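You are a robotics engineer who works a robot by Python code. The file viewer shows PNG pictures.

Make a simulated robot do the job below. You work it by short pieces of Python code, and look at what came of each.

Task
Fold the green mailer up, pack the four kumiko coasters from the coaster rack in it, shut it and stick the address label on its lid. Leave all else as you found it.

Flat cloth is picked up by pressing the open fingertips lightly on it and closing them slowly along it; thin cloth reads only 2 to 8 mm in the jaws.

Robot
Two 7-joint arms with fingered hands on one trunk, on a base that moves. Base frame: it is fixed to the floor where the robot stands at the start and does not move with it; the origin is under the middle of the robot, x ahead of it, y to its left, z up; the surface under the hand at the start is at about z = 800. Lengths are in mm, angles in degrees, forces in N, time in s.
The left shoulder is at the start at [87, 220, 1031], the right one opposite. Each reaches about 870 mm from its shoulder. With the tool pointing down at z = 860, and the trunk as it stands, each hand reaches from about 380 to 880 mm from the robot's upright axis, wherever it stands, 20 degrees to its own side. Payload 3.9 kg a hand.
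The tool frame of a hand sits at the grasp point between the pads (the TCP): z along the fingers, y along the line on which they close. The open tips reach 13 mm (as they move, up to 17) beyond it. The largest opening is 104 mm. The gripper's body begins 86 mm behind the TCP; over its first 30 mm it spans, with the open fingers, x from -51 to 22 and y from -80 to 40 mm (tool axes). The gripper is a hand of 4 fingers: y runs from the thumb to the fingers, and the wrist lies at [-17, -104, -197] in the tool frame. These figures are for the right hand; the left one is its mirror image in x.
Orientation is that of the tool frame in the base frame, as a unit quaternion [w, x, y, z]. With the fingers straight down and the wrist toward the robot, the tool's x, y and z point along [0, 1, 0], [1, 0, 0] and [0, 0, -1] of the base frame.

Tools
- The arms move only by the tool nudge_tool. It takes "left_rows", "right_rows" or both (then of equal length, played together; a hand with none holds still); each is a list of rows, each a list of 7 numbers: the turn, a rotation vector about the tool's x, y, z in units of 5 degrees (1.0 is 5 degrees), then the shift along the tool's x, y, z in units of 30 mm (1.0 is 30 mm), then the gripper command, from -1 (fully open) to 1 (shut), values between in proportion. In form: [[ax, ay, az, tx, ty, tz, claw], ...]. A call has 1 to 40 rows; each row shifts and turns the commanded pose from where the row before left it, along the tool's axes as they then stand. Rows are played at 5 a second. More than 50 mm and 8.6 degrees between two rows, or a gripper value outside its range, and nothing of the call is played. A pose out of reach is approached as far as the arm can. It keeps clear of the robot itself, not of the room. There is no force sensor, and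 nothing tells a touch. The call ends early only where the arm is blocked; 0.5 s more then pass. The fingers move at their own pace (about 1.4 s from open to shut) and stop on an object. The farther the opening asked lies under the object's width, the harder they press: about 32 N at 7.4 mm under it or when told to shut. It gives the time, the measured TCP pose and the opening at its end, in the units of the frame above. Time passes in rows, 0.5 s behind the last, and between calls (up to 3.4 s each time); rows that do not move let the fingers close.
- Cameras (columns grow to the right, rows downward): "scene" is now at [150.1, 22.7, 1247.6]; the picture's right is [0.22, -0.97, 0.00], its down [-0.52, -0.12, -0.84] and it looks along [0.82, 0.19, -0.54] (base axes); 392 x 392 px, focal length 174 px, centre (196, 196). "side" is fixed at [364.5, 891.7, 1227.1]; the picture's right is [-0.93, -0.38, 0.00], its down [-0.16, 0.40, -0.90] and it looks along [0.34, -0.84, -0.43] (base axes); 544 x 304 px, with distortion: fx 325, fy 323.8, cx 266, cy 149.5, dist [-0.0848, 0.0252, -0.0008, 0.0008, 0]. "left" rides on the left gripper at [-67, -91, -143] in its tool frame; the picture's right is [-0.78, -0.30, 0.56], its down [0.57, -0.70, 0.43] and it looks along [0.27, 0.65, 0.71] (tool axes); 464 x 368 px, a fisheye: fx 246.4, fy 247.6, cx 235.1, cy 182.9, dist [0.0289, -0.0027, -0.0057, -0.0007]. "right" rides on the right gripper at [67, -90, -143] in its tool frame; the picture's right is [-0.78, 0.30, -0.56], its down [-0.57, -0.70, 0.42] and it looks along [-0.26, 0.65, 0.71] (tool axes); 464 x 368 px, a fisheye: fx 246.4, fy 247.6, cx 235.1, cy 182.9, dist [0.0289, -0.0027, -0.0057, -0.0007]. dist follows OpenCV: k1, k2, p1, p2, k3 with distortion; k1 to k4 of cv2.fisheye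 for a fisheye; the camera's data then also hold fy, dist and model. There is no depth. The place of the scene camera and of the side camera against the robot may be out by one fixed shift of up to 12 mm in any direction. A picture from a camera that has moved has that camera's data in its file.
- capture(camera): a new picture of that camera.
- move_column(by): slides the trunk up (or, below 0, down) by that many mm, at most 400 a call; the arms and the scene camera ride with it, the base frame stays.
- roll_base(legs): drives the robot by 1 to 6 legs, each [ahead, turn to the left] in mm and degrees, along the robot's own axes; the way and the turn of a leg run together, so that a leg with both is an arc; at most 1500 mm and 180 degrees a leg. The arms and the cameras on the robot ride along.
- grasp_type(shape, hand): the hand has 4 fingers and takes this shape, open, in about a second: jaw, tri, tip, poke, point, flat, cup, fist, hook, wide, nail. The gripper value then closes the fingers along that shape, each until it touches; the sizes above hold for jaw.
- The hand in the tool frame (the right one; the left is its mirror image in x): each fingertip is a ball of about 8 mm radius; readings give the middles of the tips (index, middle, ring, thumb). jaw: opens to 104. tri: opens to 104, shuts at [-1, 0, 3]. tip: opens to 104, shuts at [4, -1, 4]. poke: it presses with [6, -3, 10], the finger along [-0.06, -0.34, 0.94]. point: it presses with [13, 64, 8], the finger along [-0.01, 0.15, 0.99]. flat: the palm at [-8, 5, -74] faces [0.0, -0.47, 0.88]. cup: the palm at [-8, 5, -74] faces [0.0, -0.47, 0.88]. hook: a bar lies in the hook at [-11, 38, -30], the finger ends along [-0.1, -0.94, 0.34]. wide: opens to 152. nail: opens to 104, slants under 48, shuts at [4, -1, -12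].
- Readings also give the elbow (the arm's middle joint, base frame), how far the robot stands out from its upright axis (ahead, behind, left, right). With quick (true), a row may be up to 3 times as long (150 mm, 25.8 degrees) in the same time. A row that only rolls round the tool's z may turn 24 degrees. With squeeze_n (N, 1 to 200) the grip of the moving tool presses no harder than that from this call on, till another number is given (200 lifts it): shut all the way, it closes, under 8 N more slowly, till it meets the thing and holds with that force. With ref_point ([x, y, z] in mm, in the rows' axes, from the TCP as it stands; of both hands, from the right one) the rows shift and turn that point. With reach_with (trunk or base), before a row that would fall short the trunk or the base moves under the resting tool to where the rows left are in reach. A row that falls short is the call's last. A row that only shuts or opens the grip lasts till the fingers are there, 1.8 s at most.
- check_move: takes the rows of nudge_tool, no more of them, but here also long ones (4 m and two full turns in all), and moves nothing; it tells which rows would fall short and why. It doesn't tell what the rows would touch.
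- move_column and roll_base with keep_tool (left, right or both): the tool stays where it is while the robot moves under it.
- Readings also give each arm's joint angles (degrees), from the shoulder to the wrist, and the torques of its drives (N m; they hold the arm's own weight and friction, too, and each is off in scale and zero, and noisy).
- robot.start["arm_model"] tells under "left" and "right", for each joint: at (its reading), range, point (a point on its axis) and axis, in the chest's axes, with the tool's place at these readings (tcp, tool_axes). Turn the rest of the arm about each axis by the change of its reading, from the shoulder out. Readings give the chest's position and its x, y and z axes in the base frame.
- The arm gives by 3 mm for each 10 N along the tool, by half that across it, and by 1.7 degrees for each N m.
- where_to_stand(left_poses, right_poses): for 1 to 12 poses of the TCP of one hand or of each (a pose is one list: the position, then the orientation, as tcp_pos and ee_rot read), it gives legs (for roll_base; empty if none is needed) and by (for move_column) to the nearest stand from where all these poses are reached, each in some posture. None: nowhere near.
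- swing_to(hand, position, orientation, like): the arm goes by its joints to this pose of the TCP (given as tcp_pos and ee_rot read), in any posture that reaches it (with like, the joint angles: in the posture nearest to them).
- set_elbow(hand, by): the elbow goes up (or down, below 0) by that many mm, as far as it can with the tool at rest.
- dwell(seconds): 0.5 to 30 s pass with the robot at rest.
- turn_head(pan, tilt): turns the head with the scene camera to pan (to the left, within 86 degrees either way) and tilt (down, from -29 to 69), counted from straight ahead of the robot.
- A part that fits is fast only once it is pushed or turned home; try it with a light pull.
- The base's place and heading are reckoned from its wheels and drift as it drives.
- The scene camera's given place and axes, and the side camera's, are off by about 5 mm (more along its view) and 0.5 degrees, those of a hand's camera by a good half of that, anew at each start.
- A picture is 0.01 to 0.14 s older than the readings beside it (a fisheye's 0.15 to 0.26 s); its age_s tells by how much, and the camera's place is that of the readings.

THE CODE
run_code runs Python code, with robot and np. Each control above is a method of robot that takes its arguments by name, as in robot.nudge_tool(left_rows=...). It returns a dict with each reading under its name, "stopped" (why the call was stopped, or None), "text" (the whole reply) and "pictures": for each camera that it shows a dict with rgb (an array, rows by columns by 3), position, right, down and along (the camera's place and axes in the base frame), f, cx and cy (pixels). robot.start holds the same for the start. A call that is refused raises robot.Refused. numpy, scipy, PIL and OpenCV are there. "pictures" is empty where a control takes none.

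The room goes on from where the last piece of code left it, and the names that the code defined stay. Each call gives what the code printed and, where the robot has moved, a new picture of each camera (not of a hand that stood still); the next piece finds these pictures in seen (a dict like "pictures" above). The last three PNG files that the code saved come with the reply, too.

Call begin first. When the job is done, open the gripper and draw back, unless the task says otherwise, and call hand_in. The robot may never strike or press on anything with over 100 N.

Request:
begin()

```text
The code runs in /workdir/runs/start0.
time_s: 0.0
left_tcp_pos: [542.3, 269.7, 1079.2]
left_ee_rot: [-0.001, 0.707, 0.707, -0.001]
left_gripper_width: 103.4
left_shape: jaw
left_fingertips: [[-12.0, 59.1, 3.1], [10.7, 59.6, 3.9], [35.1, 59.9, -0.5], [0.6, -60.1, 1.0]]
left_joint angles: [56.0, 58.8, -5.9, 115.7, 64.5, -115.2, 42.0]
left_joint torques: [13.98, 6.09, 6.24, 1.74, -0.94, 0.69, 0.03]
left_elbow: [284.0, 428.6, 992.8]
right_tcp_pos: [585.1, -96.7, 1086.7]
right_ee_rot: [0.0, 0.707, 0.707, 0.001]
right_gripper_width: 103.6
right_shape: jaw
right_fingertips: [[12.3, 59.2, 2.9], [-10.8, 60.8, 3.9], [-34.5, 58.7, 0.6], [-0.5, -59.9, 1.1]]
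right_joint angles: [91.8, 57.6, -45.3, 85.8, -107.5, 97.7, -136.5]
right_joint torques: [16.29, 4.0, 9.45, -1.93, 0.49, -0.63, -0.16]
right_elbow: [321.8, -371.4, 1119.5]
trunk travel left (down, up): [-475.0, 465.0]
robot x, y, heading: [-2.1, 0.7, -0.1]
stands out: [662.0, 235.0, 511.0, 450.0]
chest position: [0.3, -0.6, 1021.9]
chest axes: [[1.0, 0.0, -0.0002], [0.0, 1.0, 0.0], [0.0002, 0.0, 1.0]]
head pan, tilt: [12.9, 32.5]
at 0 s; pictures: scene, right, left, side
```

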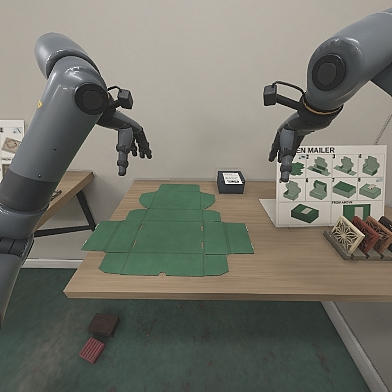

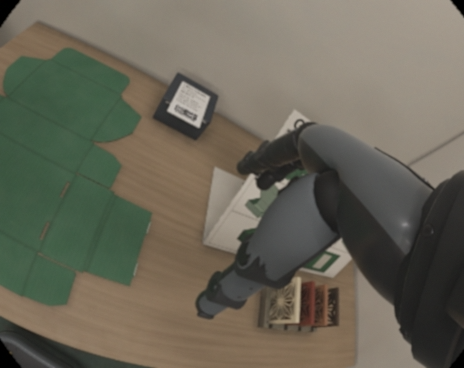

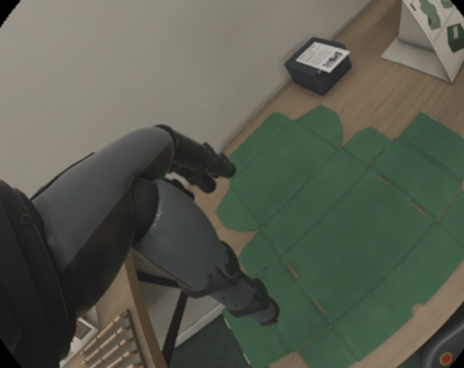

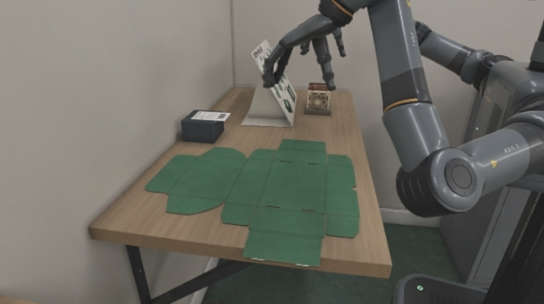

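```python
from PIL import Image
import cv2, os
print(os.getcwd())
print(robot.start.keys())
P=robot.start['pictures']
for k,v in P.items():
    print(k,{a:(b if a!='rgb' else b.shape) for a,b in v.items()})
def up(rgb,name,box=None,s=3):
    im=Image.fromarray(np.asarray(rgb).astype(np.uint8))
    if box: im=im.crop(box)
    im=im.resize((int(im.width*s),int(im.height*s)),Image.LANCZOS)
    im.save(name)
up(P['scene']['rgb'],'a.png',(250,130,392,270),7)
up(P['scene']['rgb'],'b.png',(60,160,280,310),5)
up(P['side']['rgb'],'c.png',(120,20,420,290),4)
print(robot.start['arm_model'])
```

```text
/workdir/runs/start0
dict_keys(['stopped', 'text', 'time_s', 'left_tcp_pos', 'left_ee_rot', 'left_gripper_width', 'left_shape', 'left_fingertips', 'left_joint angles', 'left_joint torques', 'left_elbow', 'right_tcp_pos', 'right_ee_rot', 'right_gripper_width', 'right_shape', 'right_fingertips', 'right_joint angles', 'right_joint torques', 'right_elbow', 'trunk travel left (down, up)', 'robot x, y, heading', 'stands out', 'chest position', 'chest axes', 'head pan, tilt', 'pictures', 'arm_model'])
scene {'position': array([ 150.1,   22.7, 1247.6]), 'right': array([ 0.2228, -0.9749,  0.    ]), 'down': array([-0.5246, -0.1199, -0.8429]), 'along': array([ 0.8217,  0.1878, -0.5381]), 'f': 174.4, 'cx': 196.0, 'cy': 196.0, 'age_s': 0.023, 'rgb': (392, 392, 3)}
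right {'position': array([ 493.9,  -31.5, 1229.4]), 'right': array([ 0.2965, -0.776 ,  0.5566]), 'down': array([-0.7021, -0.5722, -0.4238]), 'along': array([ 0.6475, -0.2652, -0.7145]), 'f': 246.4, 'cx': 235.1, 'cy': 182.9, 'fy': 247.6, 'dist': array([ 0.0289, -0.0027, -0.0057, -0.0007]), 'model': 'fisheye', 'age_s': 0.184, 'rgb': (368, 464, 3)}
left {'position': array([ 454. ,  202.8, 1221.7]), 'right': array([-0.2966, -0.7758, -0.557 ]), 'down': array([-0.7012,  0.5728, -0.4244]), 'along': array([ 0.6483,  0.2647, -0.7139]), 'f': 246.4, 'cx': 235.1, 'cy': 182.9, 'fy': 247.6, 'dist': array([ 0.0289, -0.0027, -0.0057, -0.0007]), 'model': 'fisheye', 'age_s': 0.241, 'rgb': (368, 464, 3)}
side {'position': array([ 364.5,  891.7, 1227.1]), 'right': array([-0.9255, -0.3788,  0.    ]), 'down': array([-0.1617,  0.3952, -0.9042]), 'along': array([ 0.3425, -0.8369, -0.4271]), 'f': 325.0, 'cx': 266.0, 'cy': 149.5, 'fy': 323.8, 'dist': array([-0.0848,  0.0252, -0.0008,  0.0008,  0.    ]), 'model': 'radial', 'age_s': 0.023, 'rgb': (304, 544, 3)}
{'left': {'at': [55.97, 58.78, -5.9, 115.73, 64.54, -115.15, 41.96], 'range': [[-66.0, 170.0], [-23.0, 147.0], [-147.0, 147.0], [2.0, 144.0], [-164.0, 164.0], [-115.0, 115.0], [-172.0, 172.0]], 'point': [[69.8, 153.5, 0.1], [86.8, 220.3, 8.7], [140.6, 286.1, -8.9], [284.3, 430.4, -28.4], [339.8, 380.8, 56.8], [438.3, 286.5, 254.0], [471.3, 286.5, 210.1]], 'axis': [[0.0001, -0.9553, -0.2956], [0.5594, -0.245, 0.7919], [-0.6198, -0.7579, 0.2035], [0.4899, -0.5763, -0.6542], [-0.2832, 0.6045, -0.7446], [-0.5338, -0.7443, -0.4013], [-0.6009, 0.0, 0.7993]], 'slides': [False, False, False, False, False, False, False], 'tcp': [542.5, 269.7, 57.4], 'tool_axes': [[-0.0008, 1.0, -0.0006], [1.0, 0.0008, -0.0011], [-0.0011, -0.0006, -1.0]]}, 'right': {'at':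 [91.78, 57.55, -45.33, 85.76, -107.47, 97.67, -136.5], 'range': [[-66.0, 170.0], [-23.0, 147.0], [-147.0, 147.0], [2.0, 144.0], [-164.0, 164.0], [-115.0, 115.0], [-172.0, 172.0]], 'point': [[69.8, -153.6, 0.1], [90.3, -216.8, 20.3], [156.4, -269.9, 38.9], [323.6, -372.0, 97.9], [399.1, -317.4, 161.9], [479.6, -114.6, 261.4], [512.7, -114.6, 217.5]], 'axis': [[-0.0001, -0.9554, 0.2955], [0.0313, -0.2953, -0.9549], [0.7615, -0.6117, 0.2141], [-0.4774, -0.3059, 0.8237], [0.4935, 0.6823, 0.5394], [-0.5502, 0.7252, -0.4139], [0.6017, 0.0006, -0.7987]], 'slides': [False, False, False, False, False, False, False], 'tcp': [584.0, -97.7, 64.9], 'tool_axes': [[-0.0006, 1.0, 0.0004], [1.0, 0.0006, -0.0001], [-0.0001, 0.0004, -1.0]]}}
at 0 s; pictures: a.png, b.png, c.png
```

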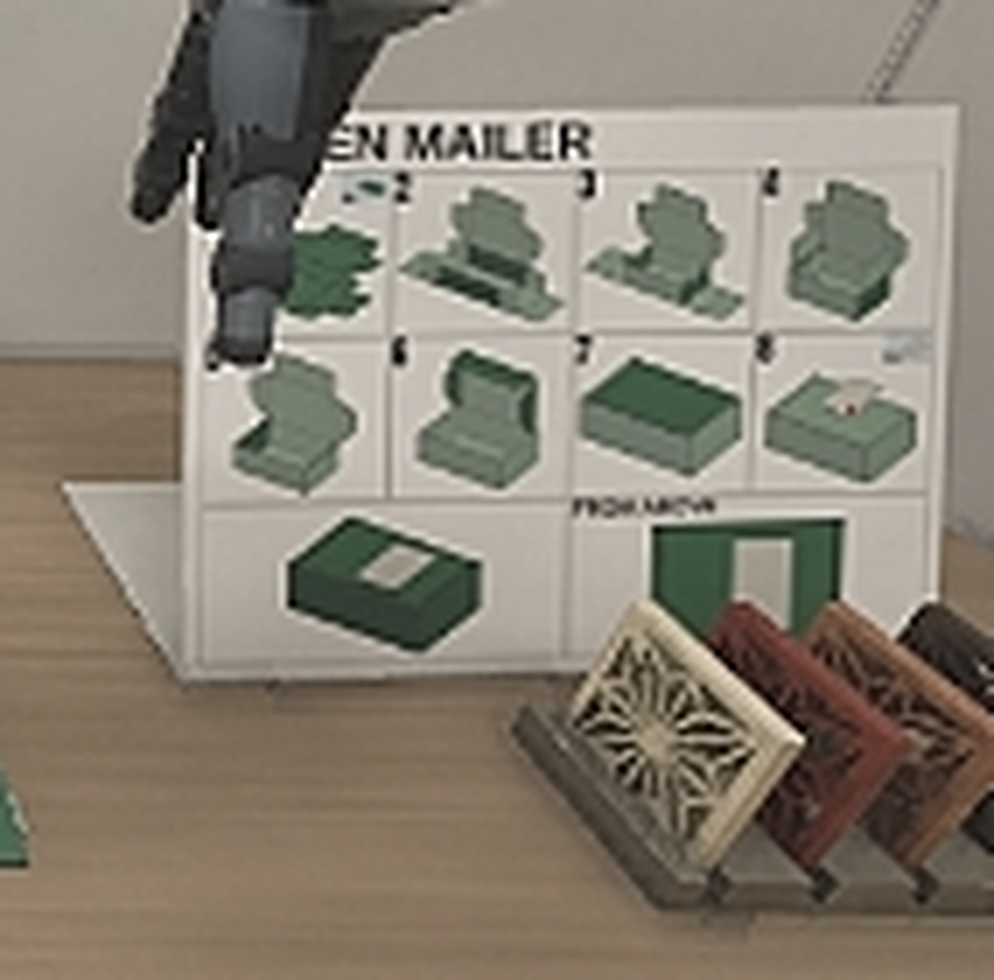

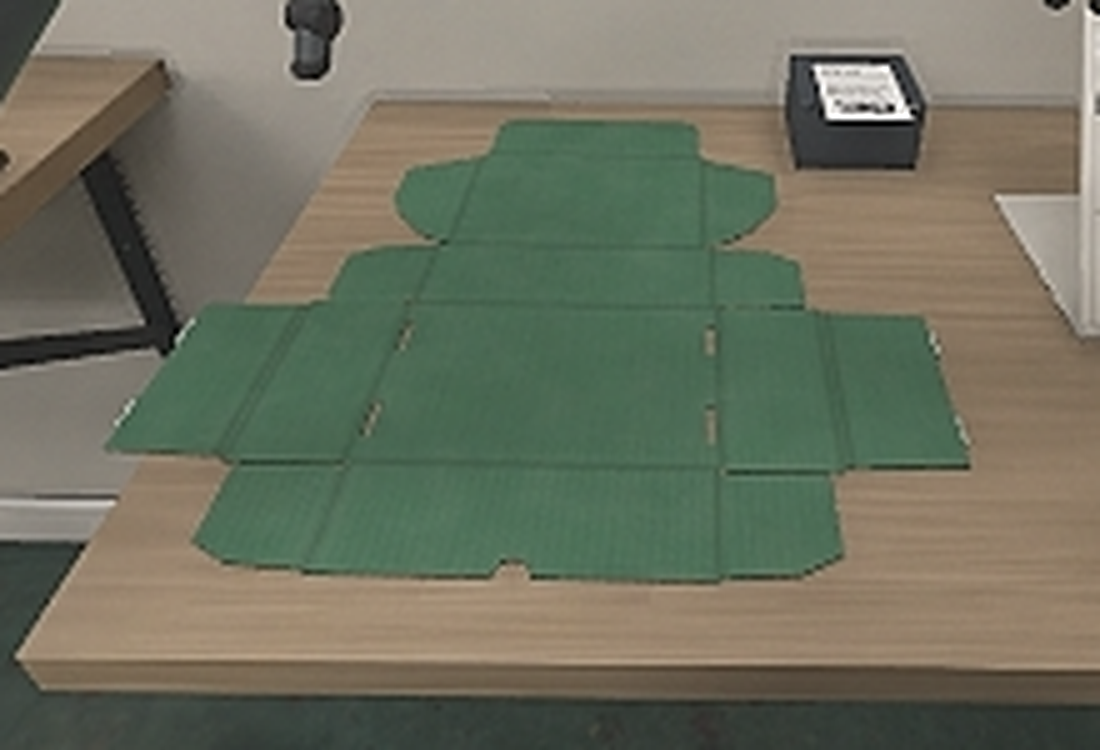

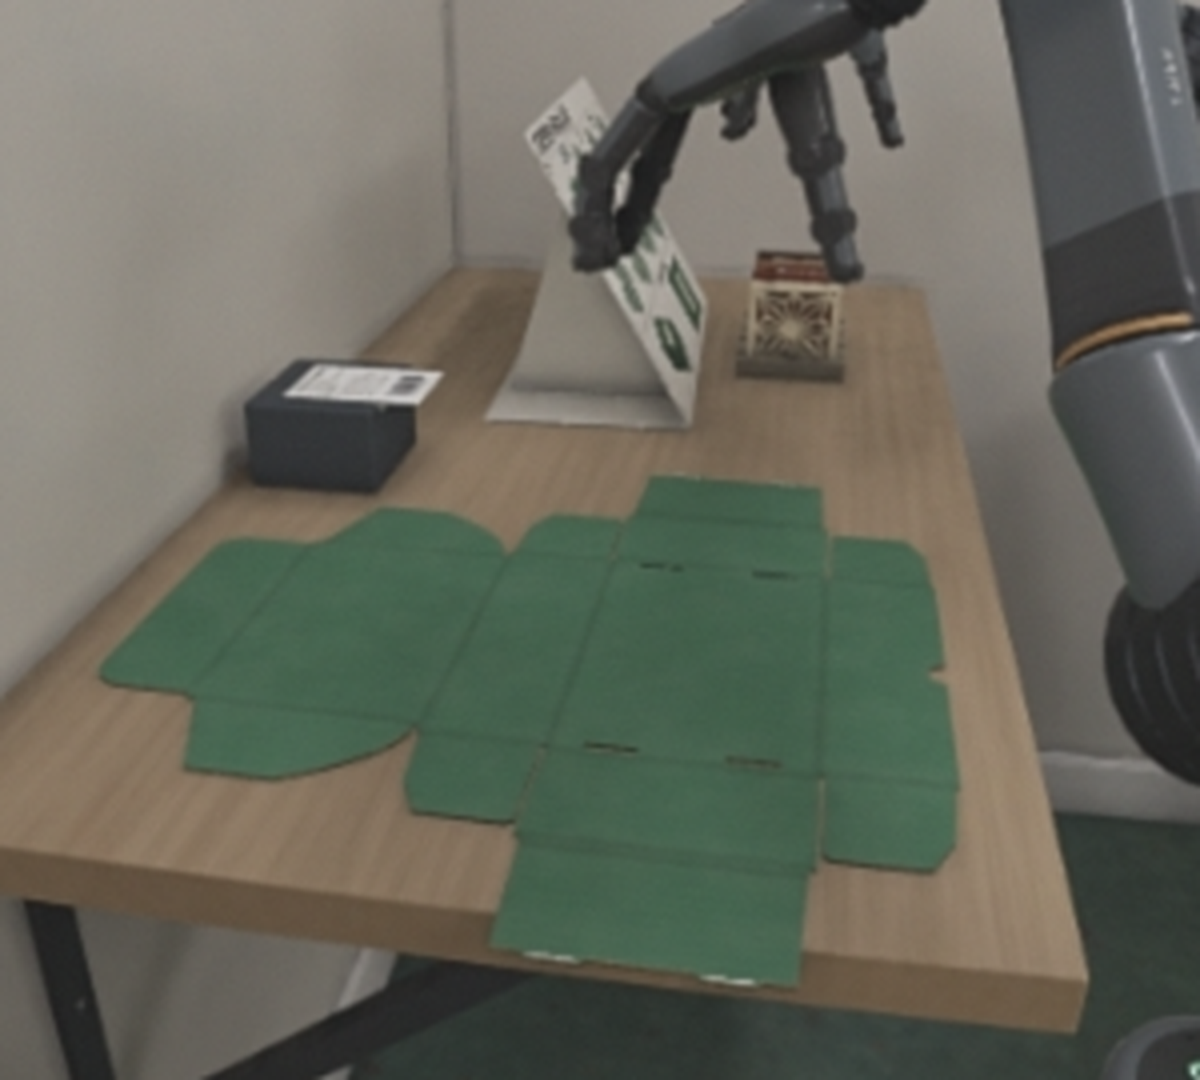

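```python
lib = r'''
import numpy as np, cv2
from PIL import Image, ImageDraw
from scipy.spatial.transform import Rotation as Rot, Slerp
def q2R(q): return Rot.from_quat([q[1],q[2],q[3],q[0]]).as_matrix()
def R2q(R):
    q=Rot.from_matrix(R).as_quat(); return [float(q[3]),float(q[0]),float(q[1]),float(q[2])]
def unit(v):
    v=np.asarray(v,float); return v/np.linalg.norm(v)
def proj(c,X):
    X=np.atleast_2d(np.asarray(X,float))-np.asarray(c['position'])
    x=X@np.asarray(c['right']); y=X@np.asarray(c['down']); z=X@np.asarray(c['along'])
    fx=c['f']; fy=c.get('fy',fx); m=c.get('model')
    if m=='fisheye':
        r=np.hypot(x,y); th=np.arctan2(r,z); k=c['dist']
        td=th*(1+k[0]*th**2+k[1]*th**4+k[2]*th**6+k[3]*th**8)
        td=np.where(th>1.35,10,td)
        s=td/np.maximum(r,1e-9); u=x*s; v=y*s
    else:
        z=np.where(z<1,1,z); u=x/z; v=y/z
        if m=='radial':
            k=c['dist']; r2=u*u+v*v; g=1+k[0]*r2+k[1]*r2**2+k[4]*r2**3
            u,v=u*g+2*k[2]*u*v+k[3]*(r2+2*u*u), v*g+k[2]*(r2+2*v*v)+2*k[3]*u*v
    return np.stack([u*fx+c['cx'],v*fy+c['cy']],1)
def ray(c,px):
    fx=c['f']; fy=c.get('fy',fx); m=c.get('model')
    u=(px[0]-c['cx'])/fx; v=(px[1]-c['cy'])/fy
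    if m=='fisheye':
        td=np.hypot(u,v); th=td; k=c['dist']
        for i in range(20): th=td/(1+k[0]*th**2+k[1]*th**4+k[2]*th**6+k[3]*th**8)
        d=np.array([u/max(td,1e-9)*np.sin(th),v/max(td,1e-9)*np.sin(th),np.cos(th)])
    else:
        if m=='radial':
            k=c['dist']; a,b=u,v
            for i in range(20):
                r2=a*a+b*b; g=1+k[0]*r2+k[1]*r2**2+k[4]*r2**3
                a,b=(u-(2*k[2]*a*b+k[3]*(r2+2*a*a)))/g,(v-(k[2]*(r2+2*b*b)+2*k[3]*a*b))/g
            u,v=a,b
        d=np.array([u,v,1.])
    return unit(d[0]*np.asarray(c['right'])+d[1]*np.asarray(c['down'])+d[2]*np.asarray(c['along']))
def onz(c,px,z=800):
    d=ray(c,px); p=np.asarray(c['position']); return p+d*(z-p[2])/d[2]
def onplane(c,px,p0,n):
    d=ray(c,px); p=np.asarray(c['position']); n=np.asarray(n,float); return p+d*((np.asarray(p0)-p)@n)/(d@n)
def tri(obs):
    A=np.zeros((3,3)); b=np.zeros(3)
    for c,px in obs:
        d=ray(c,px); M=np.eye(3)-np.outer(d,d); A+=M; b+=M@np.asarray(c['position'])
    X=np.linalg.solve(A,b)
    return X,[float(np.linalg.norm(proj(c,X)[0]-px)) for c,px in obs]
def up(rgb,name=None,box=None,s=3):
    if isinstance(rgb,dict): rgb=rgb['rgb']
    im=Image.fromarray(np.asarray(rgb).astype(np.uint8))
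    if box: im=im.crop(box)
    im=im.resize((int(im.width*s),int(im.height*s)),Image.LANCZOS)
    if name: im.save(name)
    return im
def rect(c,o,eu,ev,nu,nv):
    U,V=np.meshgrid(np.arange(nu),np.arange(nv))
    X=np.asarray(o,float)+U.reshape(-1,1)*np.asarray(eu,float)+V.reshape(-1,1)*np.asarray(ev,float)
    p=proj(c,X).astype(np.float32)-0.5
    return cv2.remap(np.asarray(c['rgb']).astype(np.uint8),p[:,0].reshape(nv,nu),p[:,1].reshape(nv,nu),cv2.INTER_CUBIC)
def top(c,name,xr,yr,z=800,s=2,grid=50,gain=1.0):
    nu=int((yr[1]-yr[0])*s); nv=int((xr[1]-xr[0])*s)
    a=rect(c,[xr[1],yr[1],z],[0,-1/s,0],[-1/s,0,0],nu,nv)
    a=np.clip(a.astype(float)*gain,0,255).astype(np.uint8)
    im=Image.fromarray(a); d=ImageDraw.Draw(im)
    if grid:
        xs=range(int(np.ceil(xr[0]/grid)*grid),int(xr[1])+1,grid); ys=range(int(np.ceil(yr[0]/grid)*grid),int(yr[1])+1,grid)
        for x in xs:
            d.text((2,(xr[1]-x)*s-5),str(x),fill=(255,255,0))
            for y in ys:
                u=(yr[1]-y)*s; v=(xr[1]-x)*s
                d.line([u-3,v,u+3,v],fill=(255,255,0)); d.line([u,v-3,u,v+3],fill=(255,255,0))
        for y in ys: d.text(((yr[1]-y)*s-8,2),str(y),fill=(255,255,0))
    if name: im.save(name)
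    return im
'''
open('lib.py','w').write(lib); exec(lib)
P0=robot.start['pictures']
top(P0['scene'],'a.png',(350,1050),(-150,600),801,1.5)
top(P0['side'],'b.png',(350,1050),(-150,600),801,1.5)
top(P0['left'],'c.png',(350,1050),(-150,600),801,1.5,gain=1.3)
```

```text
at 0 s; pictures: a.png, b.png, c.png
```

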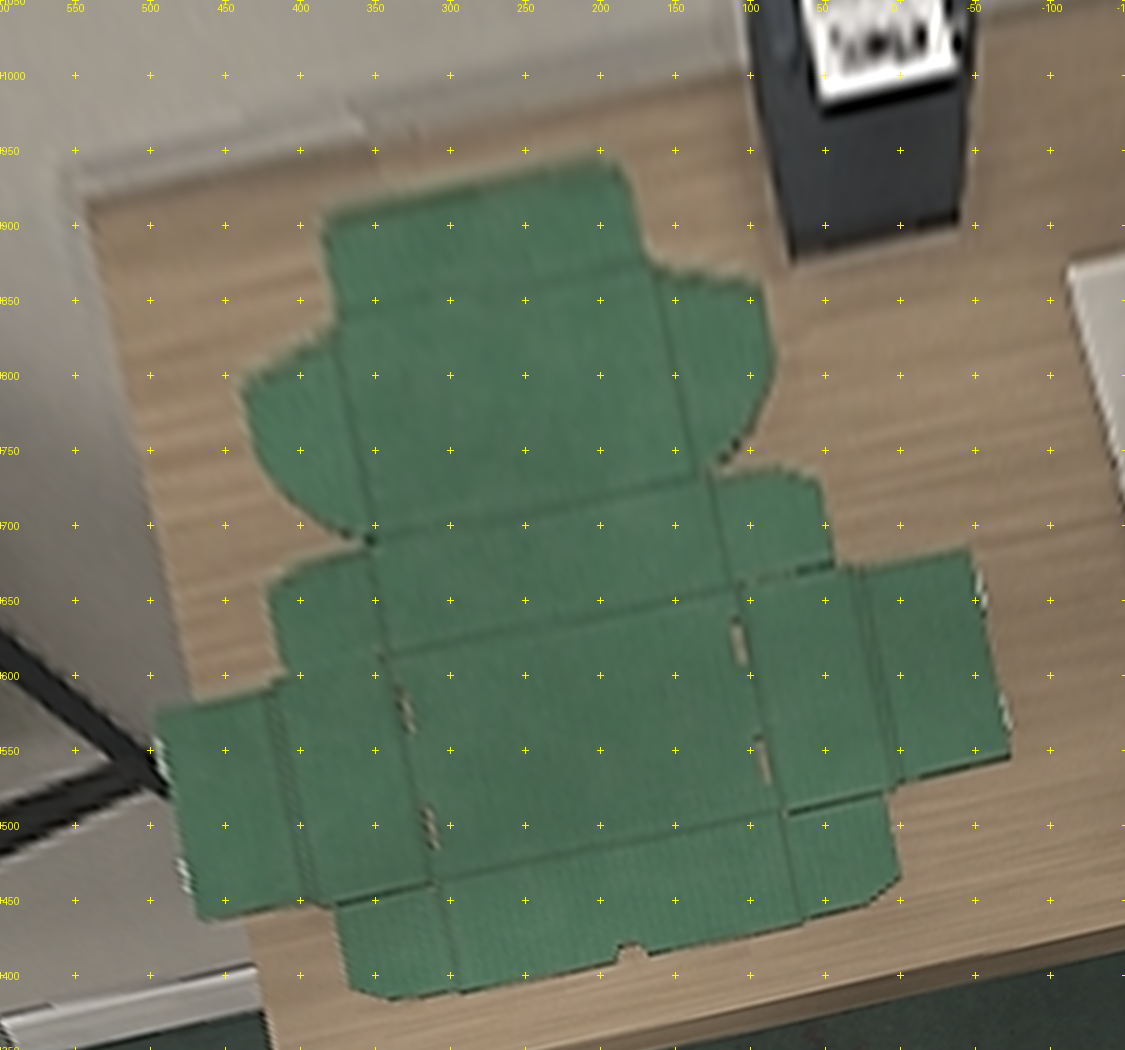

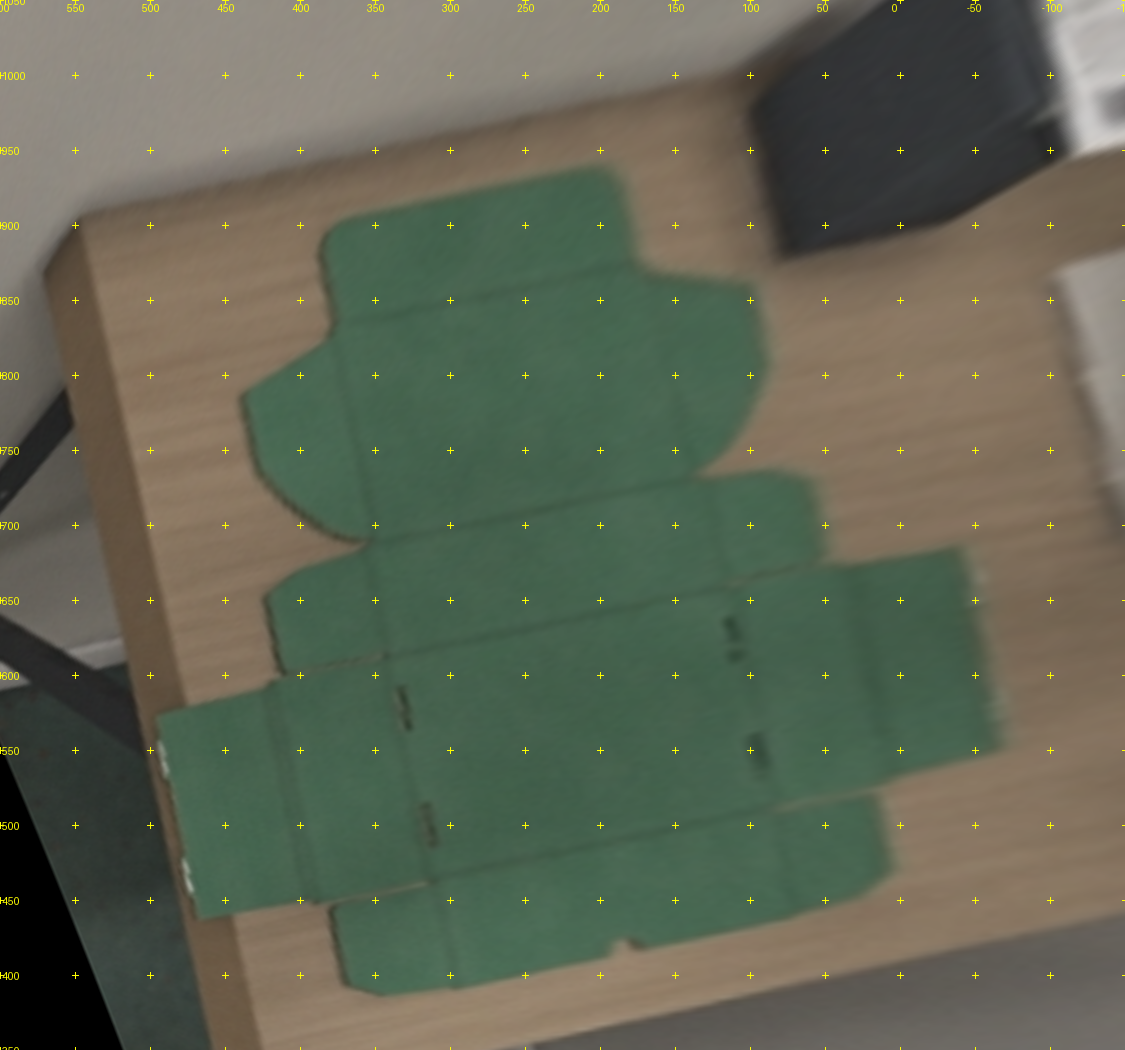

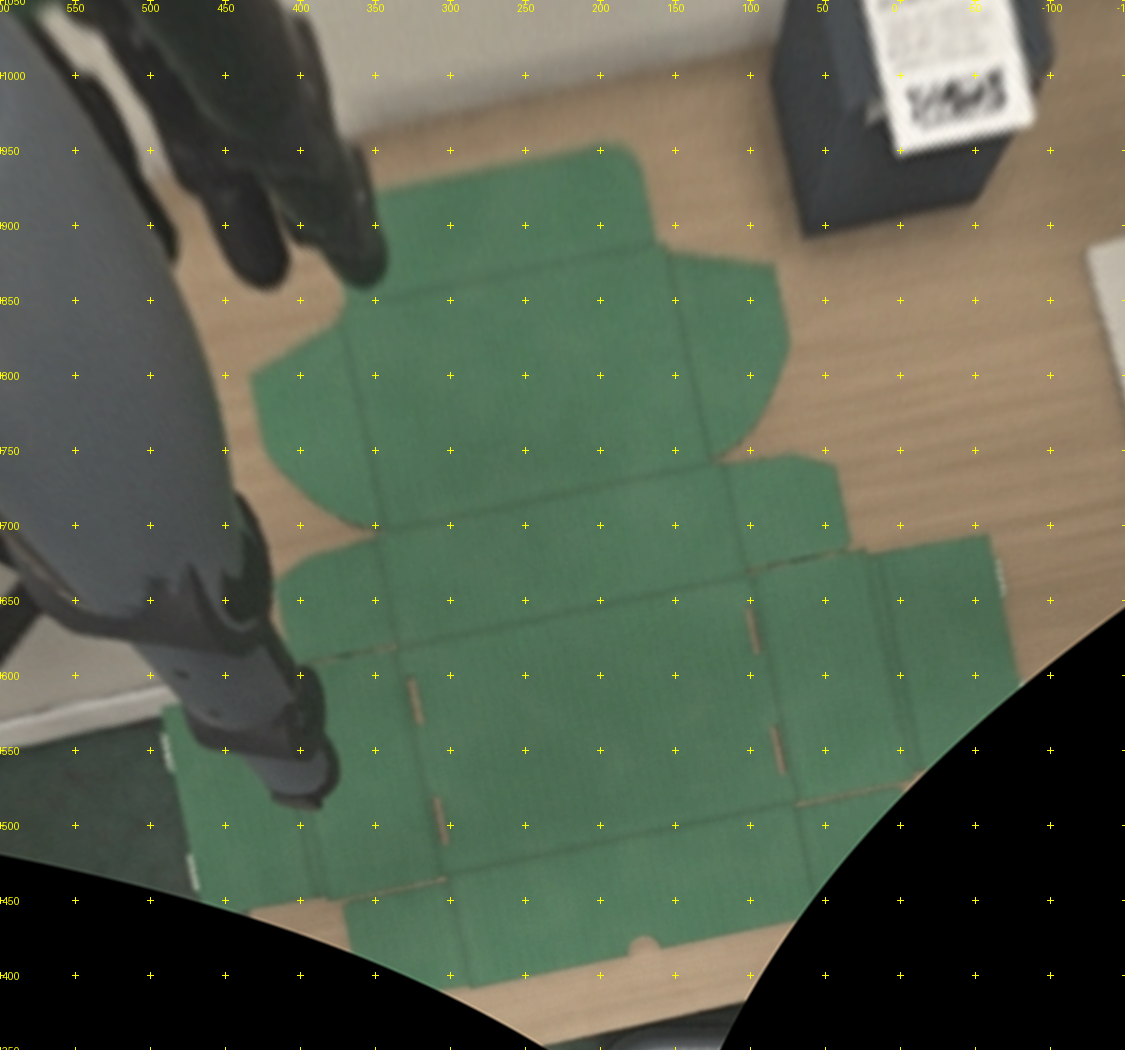

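```python
lib2 = r'''
S={'last':robot.start}
CMD={h:[np.array(robot.start[h+'_tcp_pos'],float),q2R(robot.start[h+'_ee_rot']),-1.0] for h in ('left','right')}
def meas(h,r=None):
    r=r or S['last']; return np.array(r[h+'_tcp_pos'],float),q2R(r[h+'_ee_rot'])
def sync(h=None):
    for k in ([h] if h else ['left','right']):
        CMD[k][0],CMD[k][1]=meas(k)
def ang(Ra,Rb): return np.degrees(Rot.from_matrix(Ra.T@Rb).magnitude())
def rv(axis,deg): return Rot.from_rotvec(unit(axis)*np.radians(deg)).as_matrix()
def interp(a,b,n):
    out=[]; r=Rot.from_matrix(a[1].T@b[1]).as_rotvec()
    for i in range(1,n+1):
        t=i/n; out.append([a[0]+(b[0]-a[0])*t,a[1]@Rot.from_rotvec(r*t).as_matrix(),b[2]])
    return out
def nsteps(a,b,v,w): return max(1,int(np.ceil(np.linalg.norm(b[0]-a[0])/v-1e-6)),int(np.ceil(ang(a[1],b[1])/w-1e-6)))
def fill(prev,wp):
    p,R,g=(list(wp)+[None,None])[:3]
    return [prev[0].copy() if p is None else np.array(p,float),prev[1] if R is None else R,prev[2] if g is None else g]
def rows_of(start,poses):
    rows=[]; p,R=start[0],start[1]
    for q,Q,g in poses:
        a=Rot.from_matrix(R.T@Q).as_rotvec(degrees=True)/5; t=R.T@(q-p)/30
        rows.append([float(x) for x in (*a,*t,g)]); p,R=q,Q
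    return rows
def plan(L=None,R=None,v=30,w=7):
    W={h:x for h,x in (('left',L),('right',R)) if x is not None}
    n=max(len(x) for x in W.values()); cur={h:CMD[h] for h in W}; out={h:[] for h in W}
    for i in range(n):
        nx={h:(fill(cur[h],W[h][i]) if i<len(W[h]) and W[h][i] is not None else cur[h]) for h in W}
        k=max(nsteps(cur[h],nx[h],v,w) for h in W)
        for h in W: out[h]+=interp(cur[h],nx[h],k)
        cur=nx
    return out
def rep(r=None,hands=('left','right')):
    r=r or S['last']
    for h in hands:
        p,R=meas(h,r)
        print(h,'p',p.round(1),'err',(p-CMD[h][0]).round(1),'rot %.1f'%ang(R,CMD[h][1]),'w',r[h+'_gripper_width'],'q',np.round(r[h+'_joint angles']).astype(int).tolist())
    if r.get('stopped'): print('STOPPED',r['stopped'])
def go(L=None,R=None,v=30,w=7,quiet=False,**kw):
    out=plan(L,R,v,w); n=len(next(iter(out.values())))
    for i in range(0,n,40):
        args={h+'_rows':rows_of(CMD[h],out[h][i:i+40]) for h in out}
        r=robot.nudge_tool(**args,**kw); S['last']=r
        for h in out: CMD[h]=list(out[h][i:i+40][-1])
        if r.get('stopped'):
            rep(r,out.keys()); print(r['text'][:600]); 
            for h in out: sync(h)
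            return False
    if not quiet: rep(r,out.keys())
    return True
def chk(L=None,R=None,v=30,w=7):
    out=plan(L,R,v,w); n=len(next(iter(out.values())))
    if n>40: out=plan(L,R,v*n/30,w*n/30)
    r=robot.check_move(**{h+'_rows':rows_of(CMD[h],out[h]) for h in out})
    print(r['text'][:900]); return r
def do(name,**kw):
    r=getattr(robot,name)(**kw)
    if 'left_tcp_pos' in r: S['last']=r
    if r.get('stopped'): print('STOPPED',r['stopped'])
    return r
def cap(c):
    r=robot.capture(camera=c); return r['pictures'][c]
def tips(h,r=None):
    r=r or S['last']; p,R=meas(h,r); return np.array(r[h+'_fingertips'])@R.T+p
RD=np.array([[0,1,0],[1,0,0],[0,0,-1.]]).T
def swing(h,p,R,like=None):
    kw={} if like is None else {'like':[float(x) for x in like]}
    r=do('swing_to',hand=h,position=[float(x) for x in p],orientation=R2q(R),**kw)
    CMD[h][0]=np.array(p,float); CMD[h][1]=R; rep(r,[h]); return r
'''
open('lib2.py','w').write(lib2); exec(lib2)
c=P0['scene']
print('card bl',onz(c,(277,227.5)),'br',onz(c,(383,224)))
print('rack',onz(c,(324,234)),onz(c,(343,260)))
print('table corner',onz(c,(63.5,291)),onz(c,(390,296)),onz(c,(135,180)))
print(tri([(c,(277,227.5)),(P0['side'],(120+692/4,20+428/4)),(P0['right'],(203,244))]))
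print('card tl',tri([(P0['side'],(120+583/4,20+78/4)),(P0['right'],(295,110))]))
up(P0['right'],'a.png',(140,60,380,350),4)
print(robot.start['text'][:300])
```

```text
card bl [ 688.52563766 -163.15472878  800.        ] br [ 799.0544945  -560.06260928  800.        ]
rack [ 690.20082244 -320.76949246  800.        ] [ 581.62240613 -335.37814649  800.        ]
table corner [314.6723402  410.11887473 800.        ] [ 486.97267995 -400.36000746  800.        ] [919.36546087 547.06307605 800.        ]
(array([ 697.24426604, -172.7751938 ,  795.19231027]), [2.0428071601745246, 1.0402384099943247, 3.8658611281558986])
card tl (array([ 775.95723183, -116.53370386, 1101.56026368]), [1.4733562362279207, 3.5029389469717813])
time_s: 0.0
left_tcp_pos: [542.3, 269.7, 1079.2]
left_ee_rot: [-0.001, 0.707, 0.707, -0.001]
left_gripper_width: 103.4
left_shape: jaw
left_fingertips: [[-12.0, 59.1, 3.1], [10.7, 59.6, 3.9], [35.1, 59.9, -0.5], [0.6, -60.1, 1.0]]
left_joint angles: [56.0, 58.8, -5.9, 115.7, 64.5, -115.2, 42.0]
left
at 0 s; pictures: a.png
```

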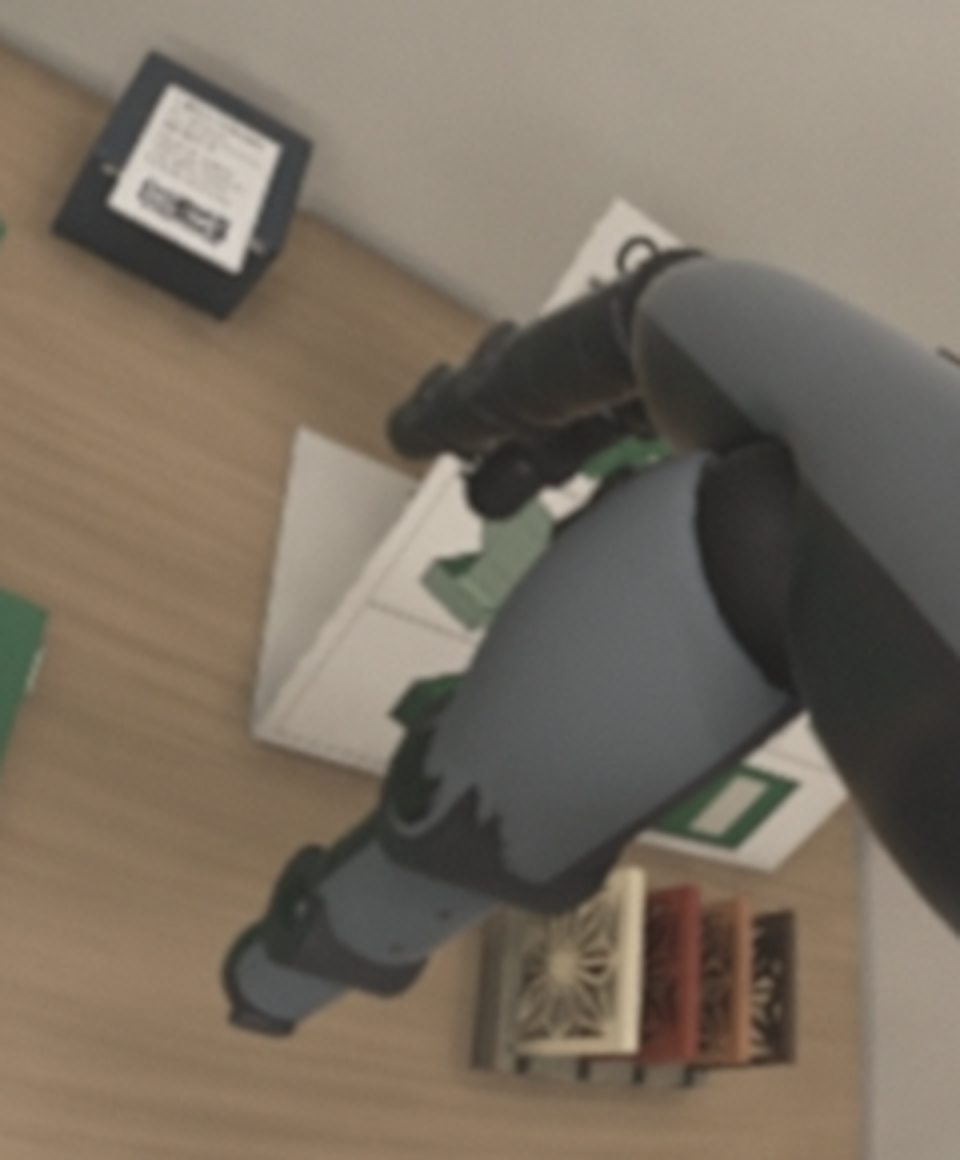

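```python
Rp=rv([0,1,0],-35)@RD
print(Rp.round(2))
chk(R=[[(560,-300,1120)],[(630,-440,1090),Rp]])
```

```text
[[ 0.    0.82  0.57]
 [ 1.    0.    0.  ]
 [ 0.    0.57 -0.82]]
every row is in reach
right fingertips at the last pose, as now bent (base frame): [[679.0, -429.0, 1122.0], [681.0, -452.0, 1122.0], [677.0, -476.0, 1124.0], [580.0, -441.0, 1055.0]]
at 0 s; pictures: scene, side
```

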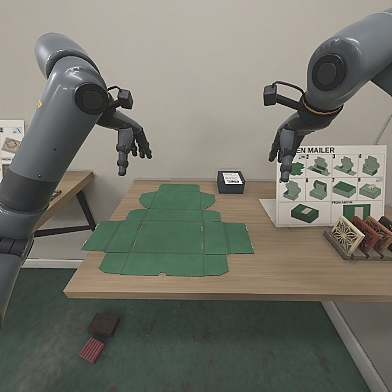

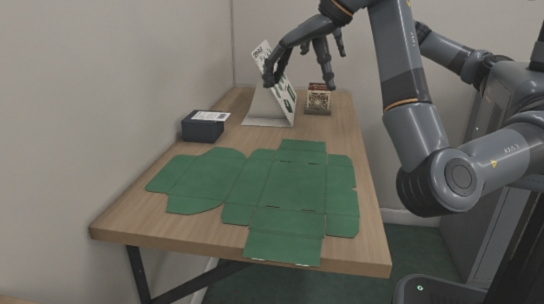

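```python
go(R=[[(560,-300,1120),None,1],[(630,-440,1090),Rp]])
c=cap('right')
up(c,'a.png',None,2.5)
print(S['last']['text'])
```

```text
right p [ 628.2 -439.5 1090.2] err [-1.8  0.5  0.2] rot 1.1 w 13.8 q [10, 100, 9, 89, -87, 36, -172]
time_s: 3.9
left_tcp_pos: [543.1, 269.1, 1079.3]
left_ee_rot: [-0.001, 0.706, 0.708, -0.001]
left_gripper_width: 103.4
left_shape: jaw
left_fingertips: [[-12.0, 59.1, 3.1], [10.7, 59.6, 3.9], [35.1, 59.9, -0.5], [0.6, -60.1, 1.0]]
left_joint angles: [56.1, 58.8, -5.9, 115.6, 64.6, -115.2, 41.9]
left_joint torques: [13.29, 6.06, 5.98, 1.3, -0.84, 0.66, 0.0]
left_elbow: [287.5, 430.0, 995.7]
right_tcp_pos: [628.2, -439.5, 1090.2]
right_ee_rot: [0.218, 0.679, 0.668, 0.212]
right_gripper_width: 13.8
right_shape: jaw
right_fingertips: [[7.8, 12.4, 4.1], [-11.1, 11.3, 3.8], [-30.0, 11.7, 0.0], [-0.6, -20.4, 3.0]]
right_joint angles: [9.9, 100.3, 9.1, 89.1, -87.1, 36.4, -172.4]
right_joint torques: [10.02, 12.1, 10.86, -2.37, 1.06, -1.03, -0.11]
right_elbow: [106.3, -503.2, 1084.8]
right joints allow a turn about the tool's z of: [120.0, 0.0]
trunk travel left (down, up): [-475.0, 465.0]
robot x, y, heading: [-2.1, 0.7, -0.1]
stands out: [659.0, 235.0, 511.0, 581.0]
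chest position: [0.7, -1.0, 1021.9]
chest axes: [[1.0, 0.0, -0.0006], [0.0, 1.0, 0.0001], [0.0006, -0.0001, 1.0]]
head pan, tilt: [12.9, 32.5]
at 4 s; pictures: scene, right, side, a.png
```

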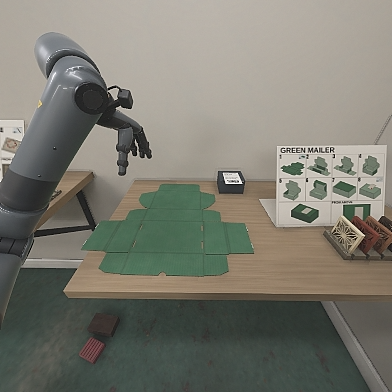

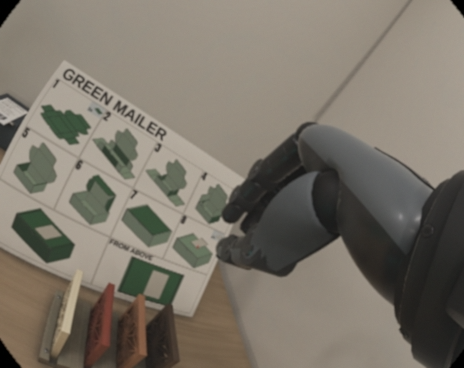

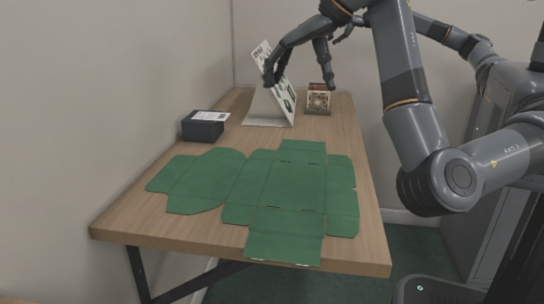

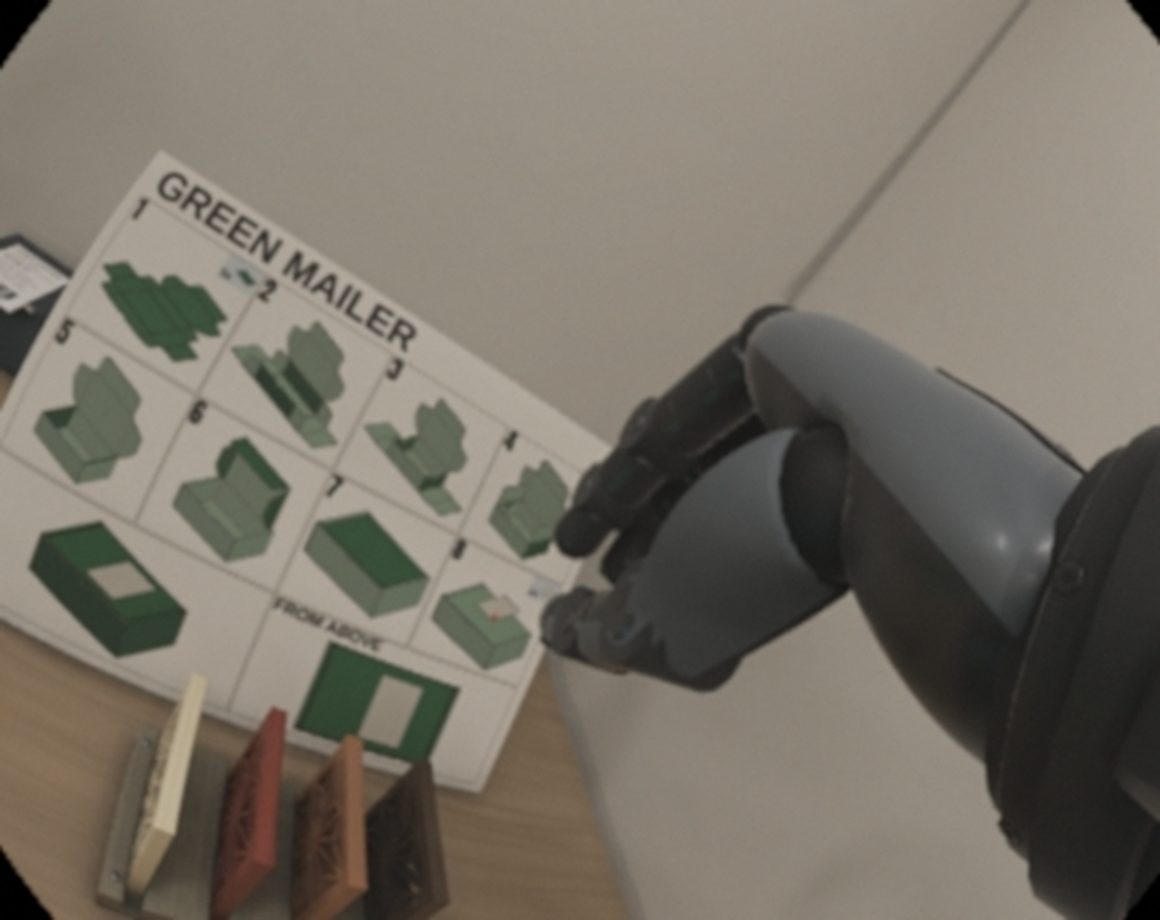

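```python
cs=seen['scene']; cr=c
TL,e=tri([(cs,(277,145.5)),(cr,(160/2.5,152/2.5))]); print(TL,e)
BR,e=tri([(cs,(383,224)),(cr,(480/2.5,793/2.5))]); print(BR,e)
BL=np.array([697,-172,800.])
BR=onz(cr,(480/2.5,793/2.5),800); print(BR)
eu=unit(BR-BL); ev=unit(BL-TL); ev=unit(ev-eu*(ev@eu))
card=(TL,eu,ev)
a=rect(cr,TL-eu*15-ev*15,eu/3,ev/3,1400,1020)
Image.fromarray(np.clip(a*1.4,0,255).astype(np.uint8)).save('a.png')
print(np.linalg.norm(BR-BL),np.linalg.norm(TL-BL),eu,ev)
```

```text
[ 855.8095613  -127.94704409 1059.58837635] [1.379397088545913, 2.9305233139467393]
[ 853.99878021 -610.24335319  760.9806809 ] [0.25168259760892225, 0.36032938727528346]
[ 815.22586174 -586.69323328  800.        ]
431.21668812049876 307.48538961120505 [ 0.2741681  -0.96168178  0.        ] [-0.51543395 -0.14694627 -0.84423612]
at 4 s; pictures: a.png
```

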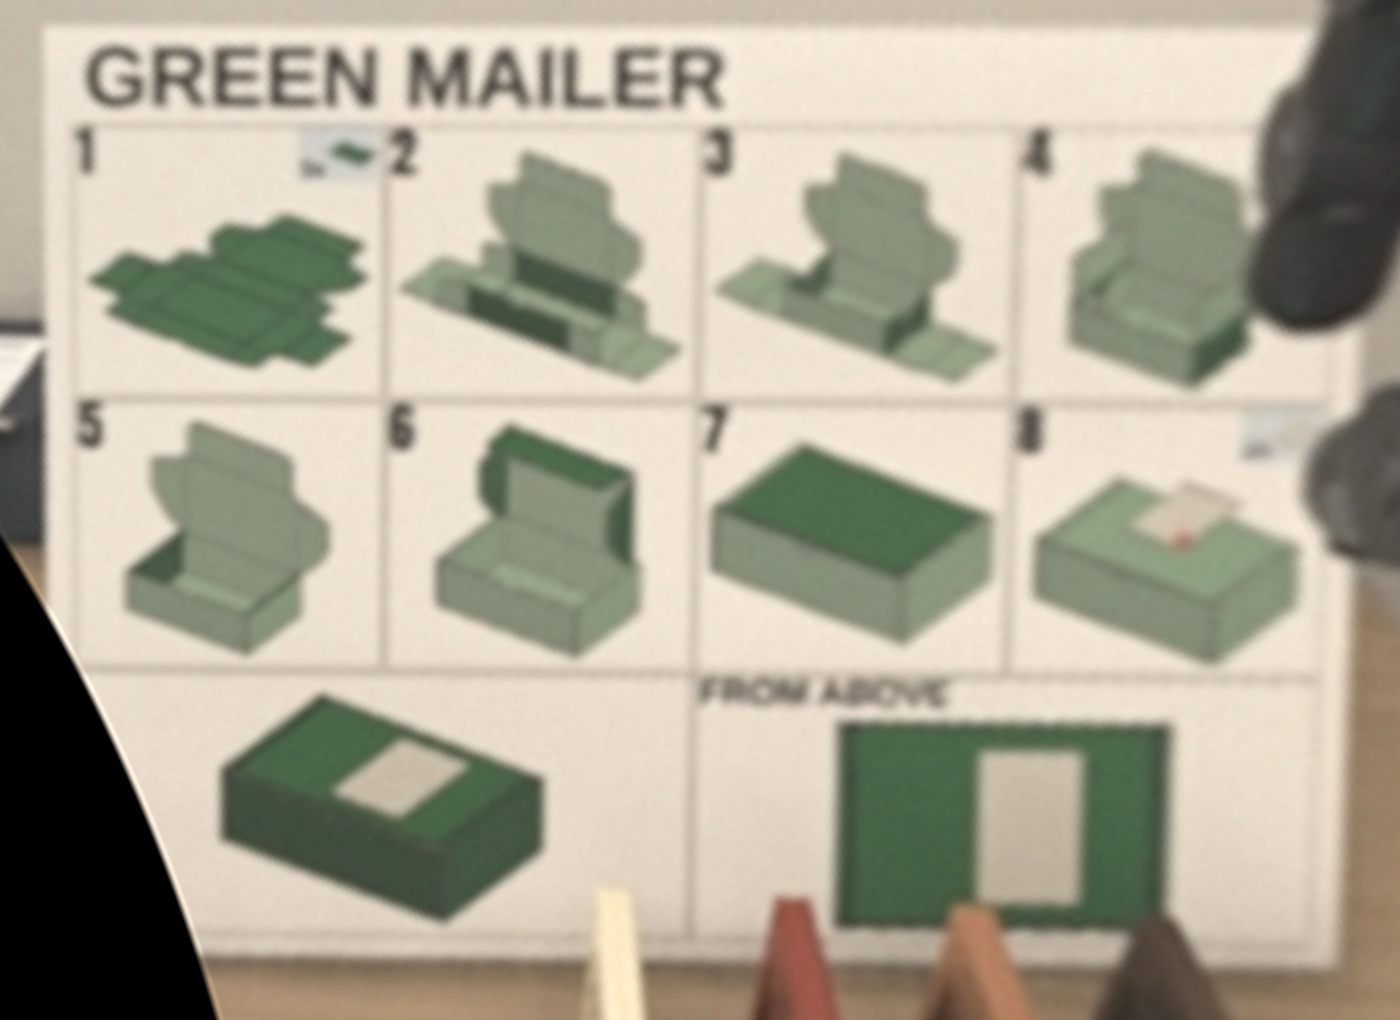

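```python
lib3 = r'''
from scipy.optimize import least_squares
AM=robot.start['arm_model']
def chest(r=None):
    r=r or S['last']; return np.array(r['chest position'],float),np.array(r['chest axes'],float).T
def _rod(a,t):
    K=np.array([[0,-a[2],a[1]],[a[2],0,-a[0]],[-a[1],a[0],0]]); return np.eye(3)+np.sin(t)*K+(1-np.cos(t))*K@K
_A={h:dict(at=np.array(AM[h]['at']),P=np.array(AM[h]['point']),ax=np.array([unit(a) for a in AM[h]['axis']]),tcp=np.array(AM[h]['tcp']),R=np.array(AM[h]['tool_axes']).T,rng=np.array(AM[h]['range'])) for h in ('left','right')}
def fk(h,q,ch=None,full=False):
    m=_A[h]; cp,cR=ch or chest(); R=cR.copy(); t=cp.copy(); pts=[]; axs=[]
    for i in range(7):
        pts.append(R@m['P'][i]+t); axs.append(R@m['ax'][i])
        Ri=_rod(m['ax'][i],np.radians(q[i]-m['at'][i])); t=t+R@(m['P'][i]-Ri@m['P'][i]); R=R@Ri
    if full: return R@m['tcp']+t,R@m['R'],np.array(pts),np.array(axs)
    return R@m['tcp']+t,R@m['R']
def ik(h,p,R,q0,ch=None,mid=0.0,margin=3,it=60):
    m=_A[h]; lo=m['rng'][:,0]+margin; hi=m['rng'][:,1]-margin; q=np.clip(np.array(q0,float),lo,hi); c=(lo+hi)/2; hw=(hi-lo)/2
    for k in range(it):
        a,B,pts,axs=fk(h,q,ch,True)
        e=np.r_[(np.asarray(p)-a)/200,Rot.from_matrix(R@B.T).as_rotvec()]
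        J=np.vstack([np.cross(axs,a-pts).T/200,axs.T])
        x=(q-c)/hw; w=1/(1+30*np.abs(x)**12)
        Jw=J*w; Ji=(w[:,None]*J.T)@np.linalg.inv(Jw@J.T+1e-4*np.eye(6))
        dq=Ji@e
        if mid and k<it-12: dq+=(np.eye(7)-Ji@J)@(-mid*x**5)
        n=np.abs(dq).max()
        if n>0.3: dq*=0.3/n
        q=np.clip(q+np.degrees(dq),lo,hi)
        if not mid and np.linalg.norm(e)<1e-4: break
    a,B,pts,axs=fk(h,q,ch,True)
    return q,np.linalg.norm(a-p),ang(B,R),pts
def qnow(h): return np.array(S['last'][h+'_joint angles'],float)
def marg(h,q):
    r=_A[h]['rng']; return float(np.minimum(q-r[:,0],r[:,1]-q).min())
def iks(h,p,R,ch=None,n=12,show=True):
    rs=np.random.RandomState(0); out=[]
    for i in range(n):
        q0=np.array([45,45,0,80,rs.uniform(-150,150),rs.uniform(-90,90),rs.uniform(-150,150)])+np.r_[rs.uniform(-30,30,4),0,0,0]
        q,ep,er,pts=ik(h,p,R,q0,ch,mid=0.5)
        if ep<2 and er<1 and not any(np.abs(q-o[0]).max()<25 for o in out): out.append((q,pts))
    out.sort(key=lambda o:-marg(h,o[0]))
    if show:
        for q,pts in out: print('  ',h,q.round().astype(int).tolist(),'margin %.0f'%marg(h,q),'elbow',pts[3].round(),'wrist',pts[5].round())
    return out
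'''
open('lib3.py','w').write(lib3); exec(lib3)
print(fk('right',qnow('right'))[0],meas('right')[0],ang(fk('right',qnow('right'))[1],meas('right')[1]))
go(R=[[(560,-300,1120),RD,-1]])
cp,cR=chest()
for dz in (0,120,240):
    print('dz',dz)
    iks('right',np.array([560,-120,810.]),RD,(cp+[0,0,dz],cR))
    iks('left',np.array([560,120,810.]),RD,(cp+[0,0,dz],cR))
```

```text
[ 628.68040979 -440.15688084 1089.96850264] [ 628.2 -439.5 1090.2] 0.09876170775090308
right p [ 555.9 -302.2 1120.5] err [-4.1 -2.2  0.5] rot 0.2 w 101.6 q [74, 80, -26, 85, -99, 98, -160]
dz 0
   right [93, 70, -91, 109, -114, 59, -110] margin 35 elbow [ 289. -416. 1115.] wrist [ 456. -137. 1006.]
   right [61, 66, -66, 126, 44, -76, 78] margin 18 elbow [ 277. -439. 1002.] wrist [ 456. -137. 1007.]
   right [23, -3, -15, 115, -10, -102, 18] margin 13 elbow [ 210. -190.  767.] wrist [ 456. -137. 1007.]
   right [22, -20, 11, 120, 161, 99, 166] margin 3 elbow [ 193. -122.  777.] wrist [ 456. -137. 1006.]
   left [93, 70, -91, 109, -114, 59, -111] margin 35 elbow [ 288.  416. 1115.] wrist [ 456.  137. 1006.]
   left [60, 66, -65, 126, 44, -76, 78] margin 18 elbow [ 275.  438. 1001.] wrist [ 456.  137. 1006.]
   left [23, -3, -15, 115, -10, -102, 18] margin 13 elbow [210. 189. 767.] wrist [ 456.  137. 1006.]
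dz 120
   right [87, 60, -101, 104, -128, 50, -97] margin 36 elbow [ 322. -390. 1196.] wrist [ 456. -137. 1006.]
   right [36, 51, -58, 116, 22, -74, 71] margin 28 elbow [ 244. -415. 1001.] wrist [ 456. -137. 1007.]
   left [87, 60, -101, 104, -128, 50, -97] margin 36 elbow [ 321.  390. 1196.] wrist [ 456.  137. 1006.]
   left [36, 51, -58, 116, 22, -73, 71] margin 28 elbow [ 243.  414. 1002.] wrist [ 456.  137. 1006.]
dz 240
   right [15, 27, -43, 97, 1, -64, 53] margin 47 elbow [ 169. -334. 1011.] wrist [ 456. -137. 1007.]
   right [81, 46, -111, 91, -141, 42, -82] margin 23 elbow [ 353. -342. 1263.] wrist [ 456. -137. 1006.]
   left [15, 28, -43, 97, 1, -64, 53] margin 47 elbow [ 169.  333. 1011.] wrist [ 456.  137. 1006.]
   left [81, 46, -111, 91, -141, 42, -82] margin 23 elbow [ 352.  341. 1263.] wrist [ 456.  137. 1006.]
at 6 s; pictures: scene, right, side
```

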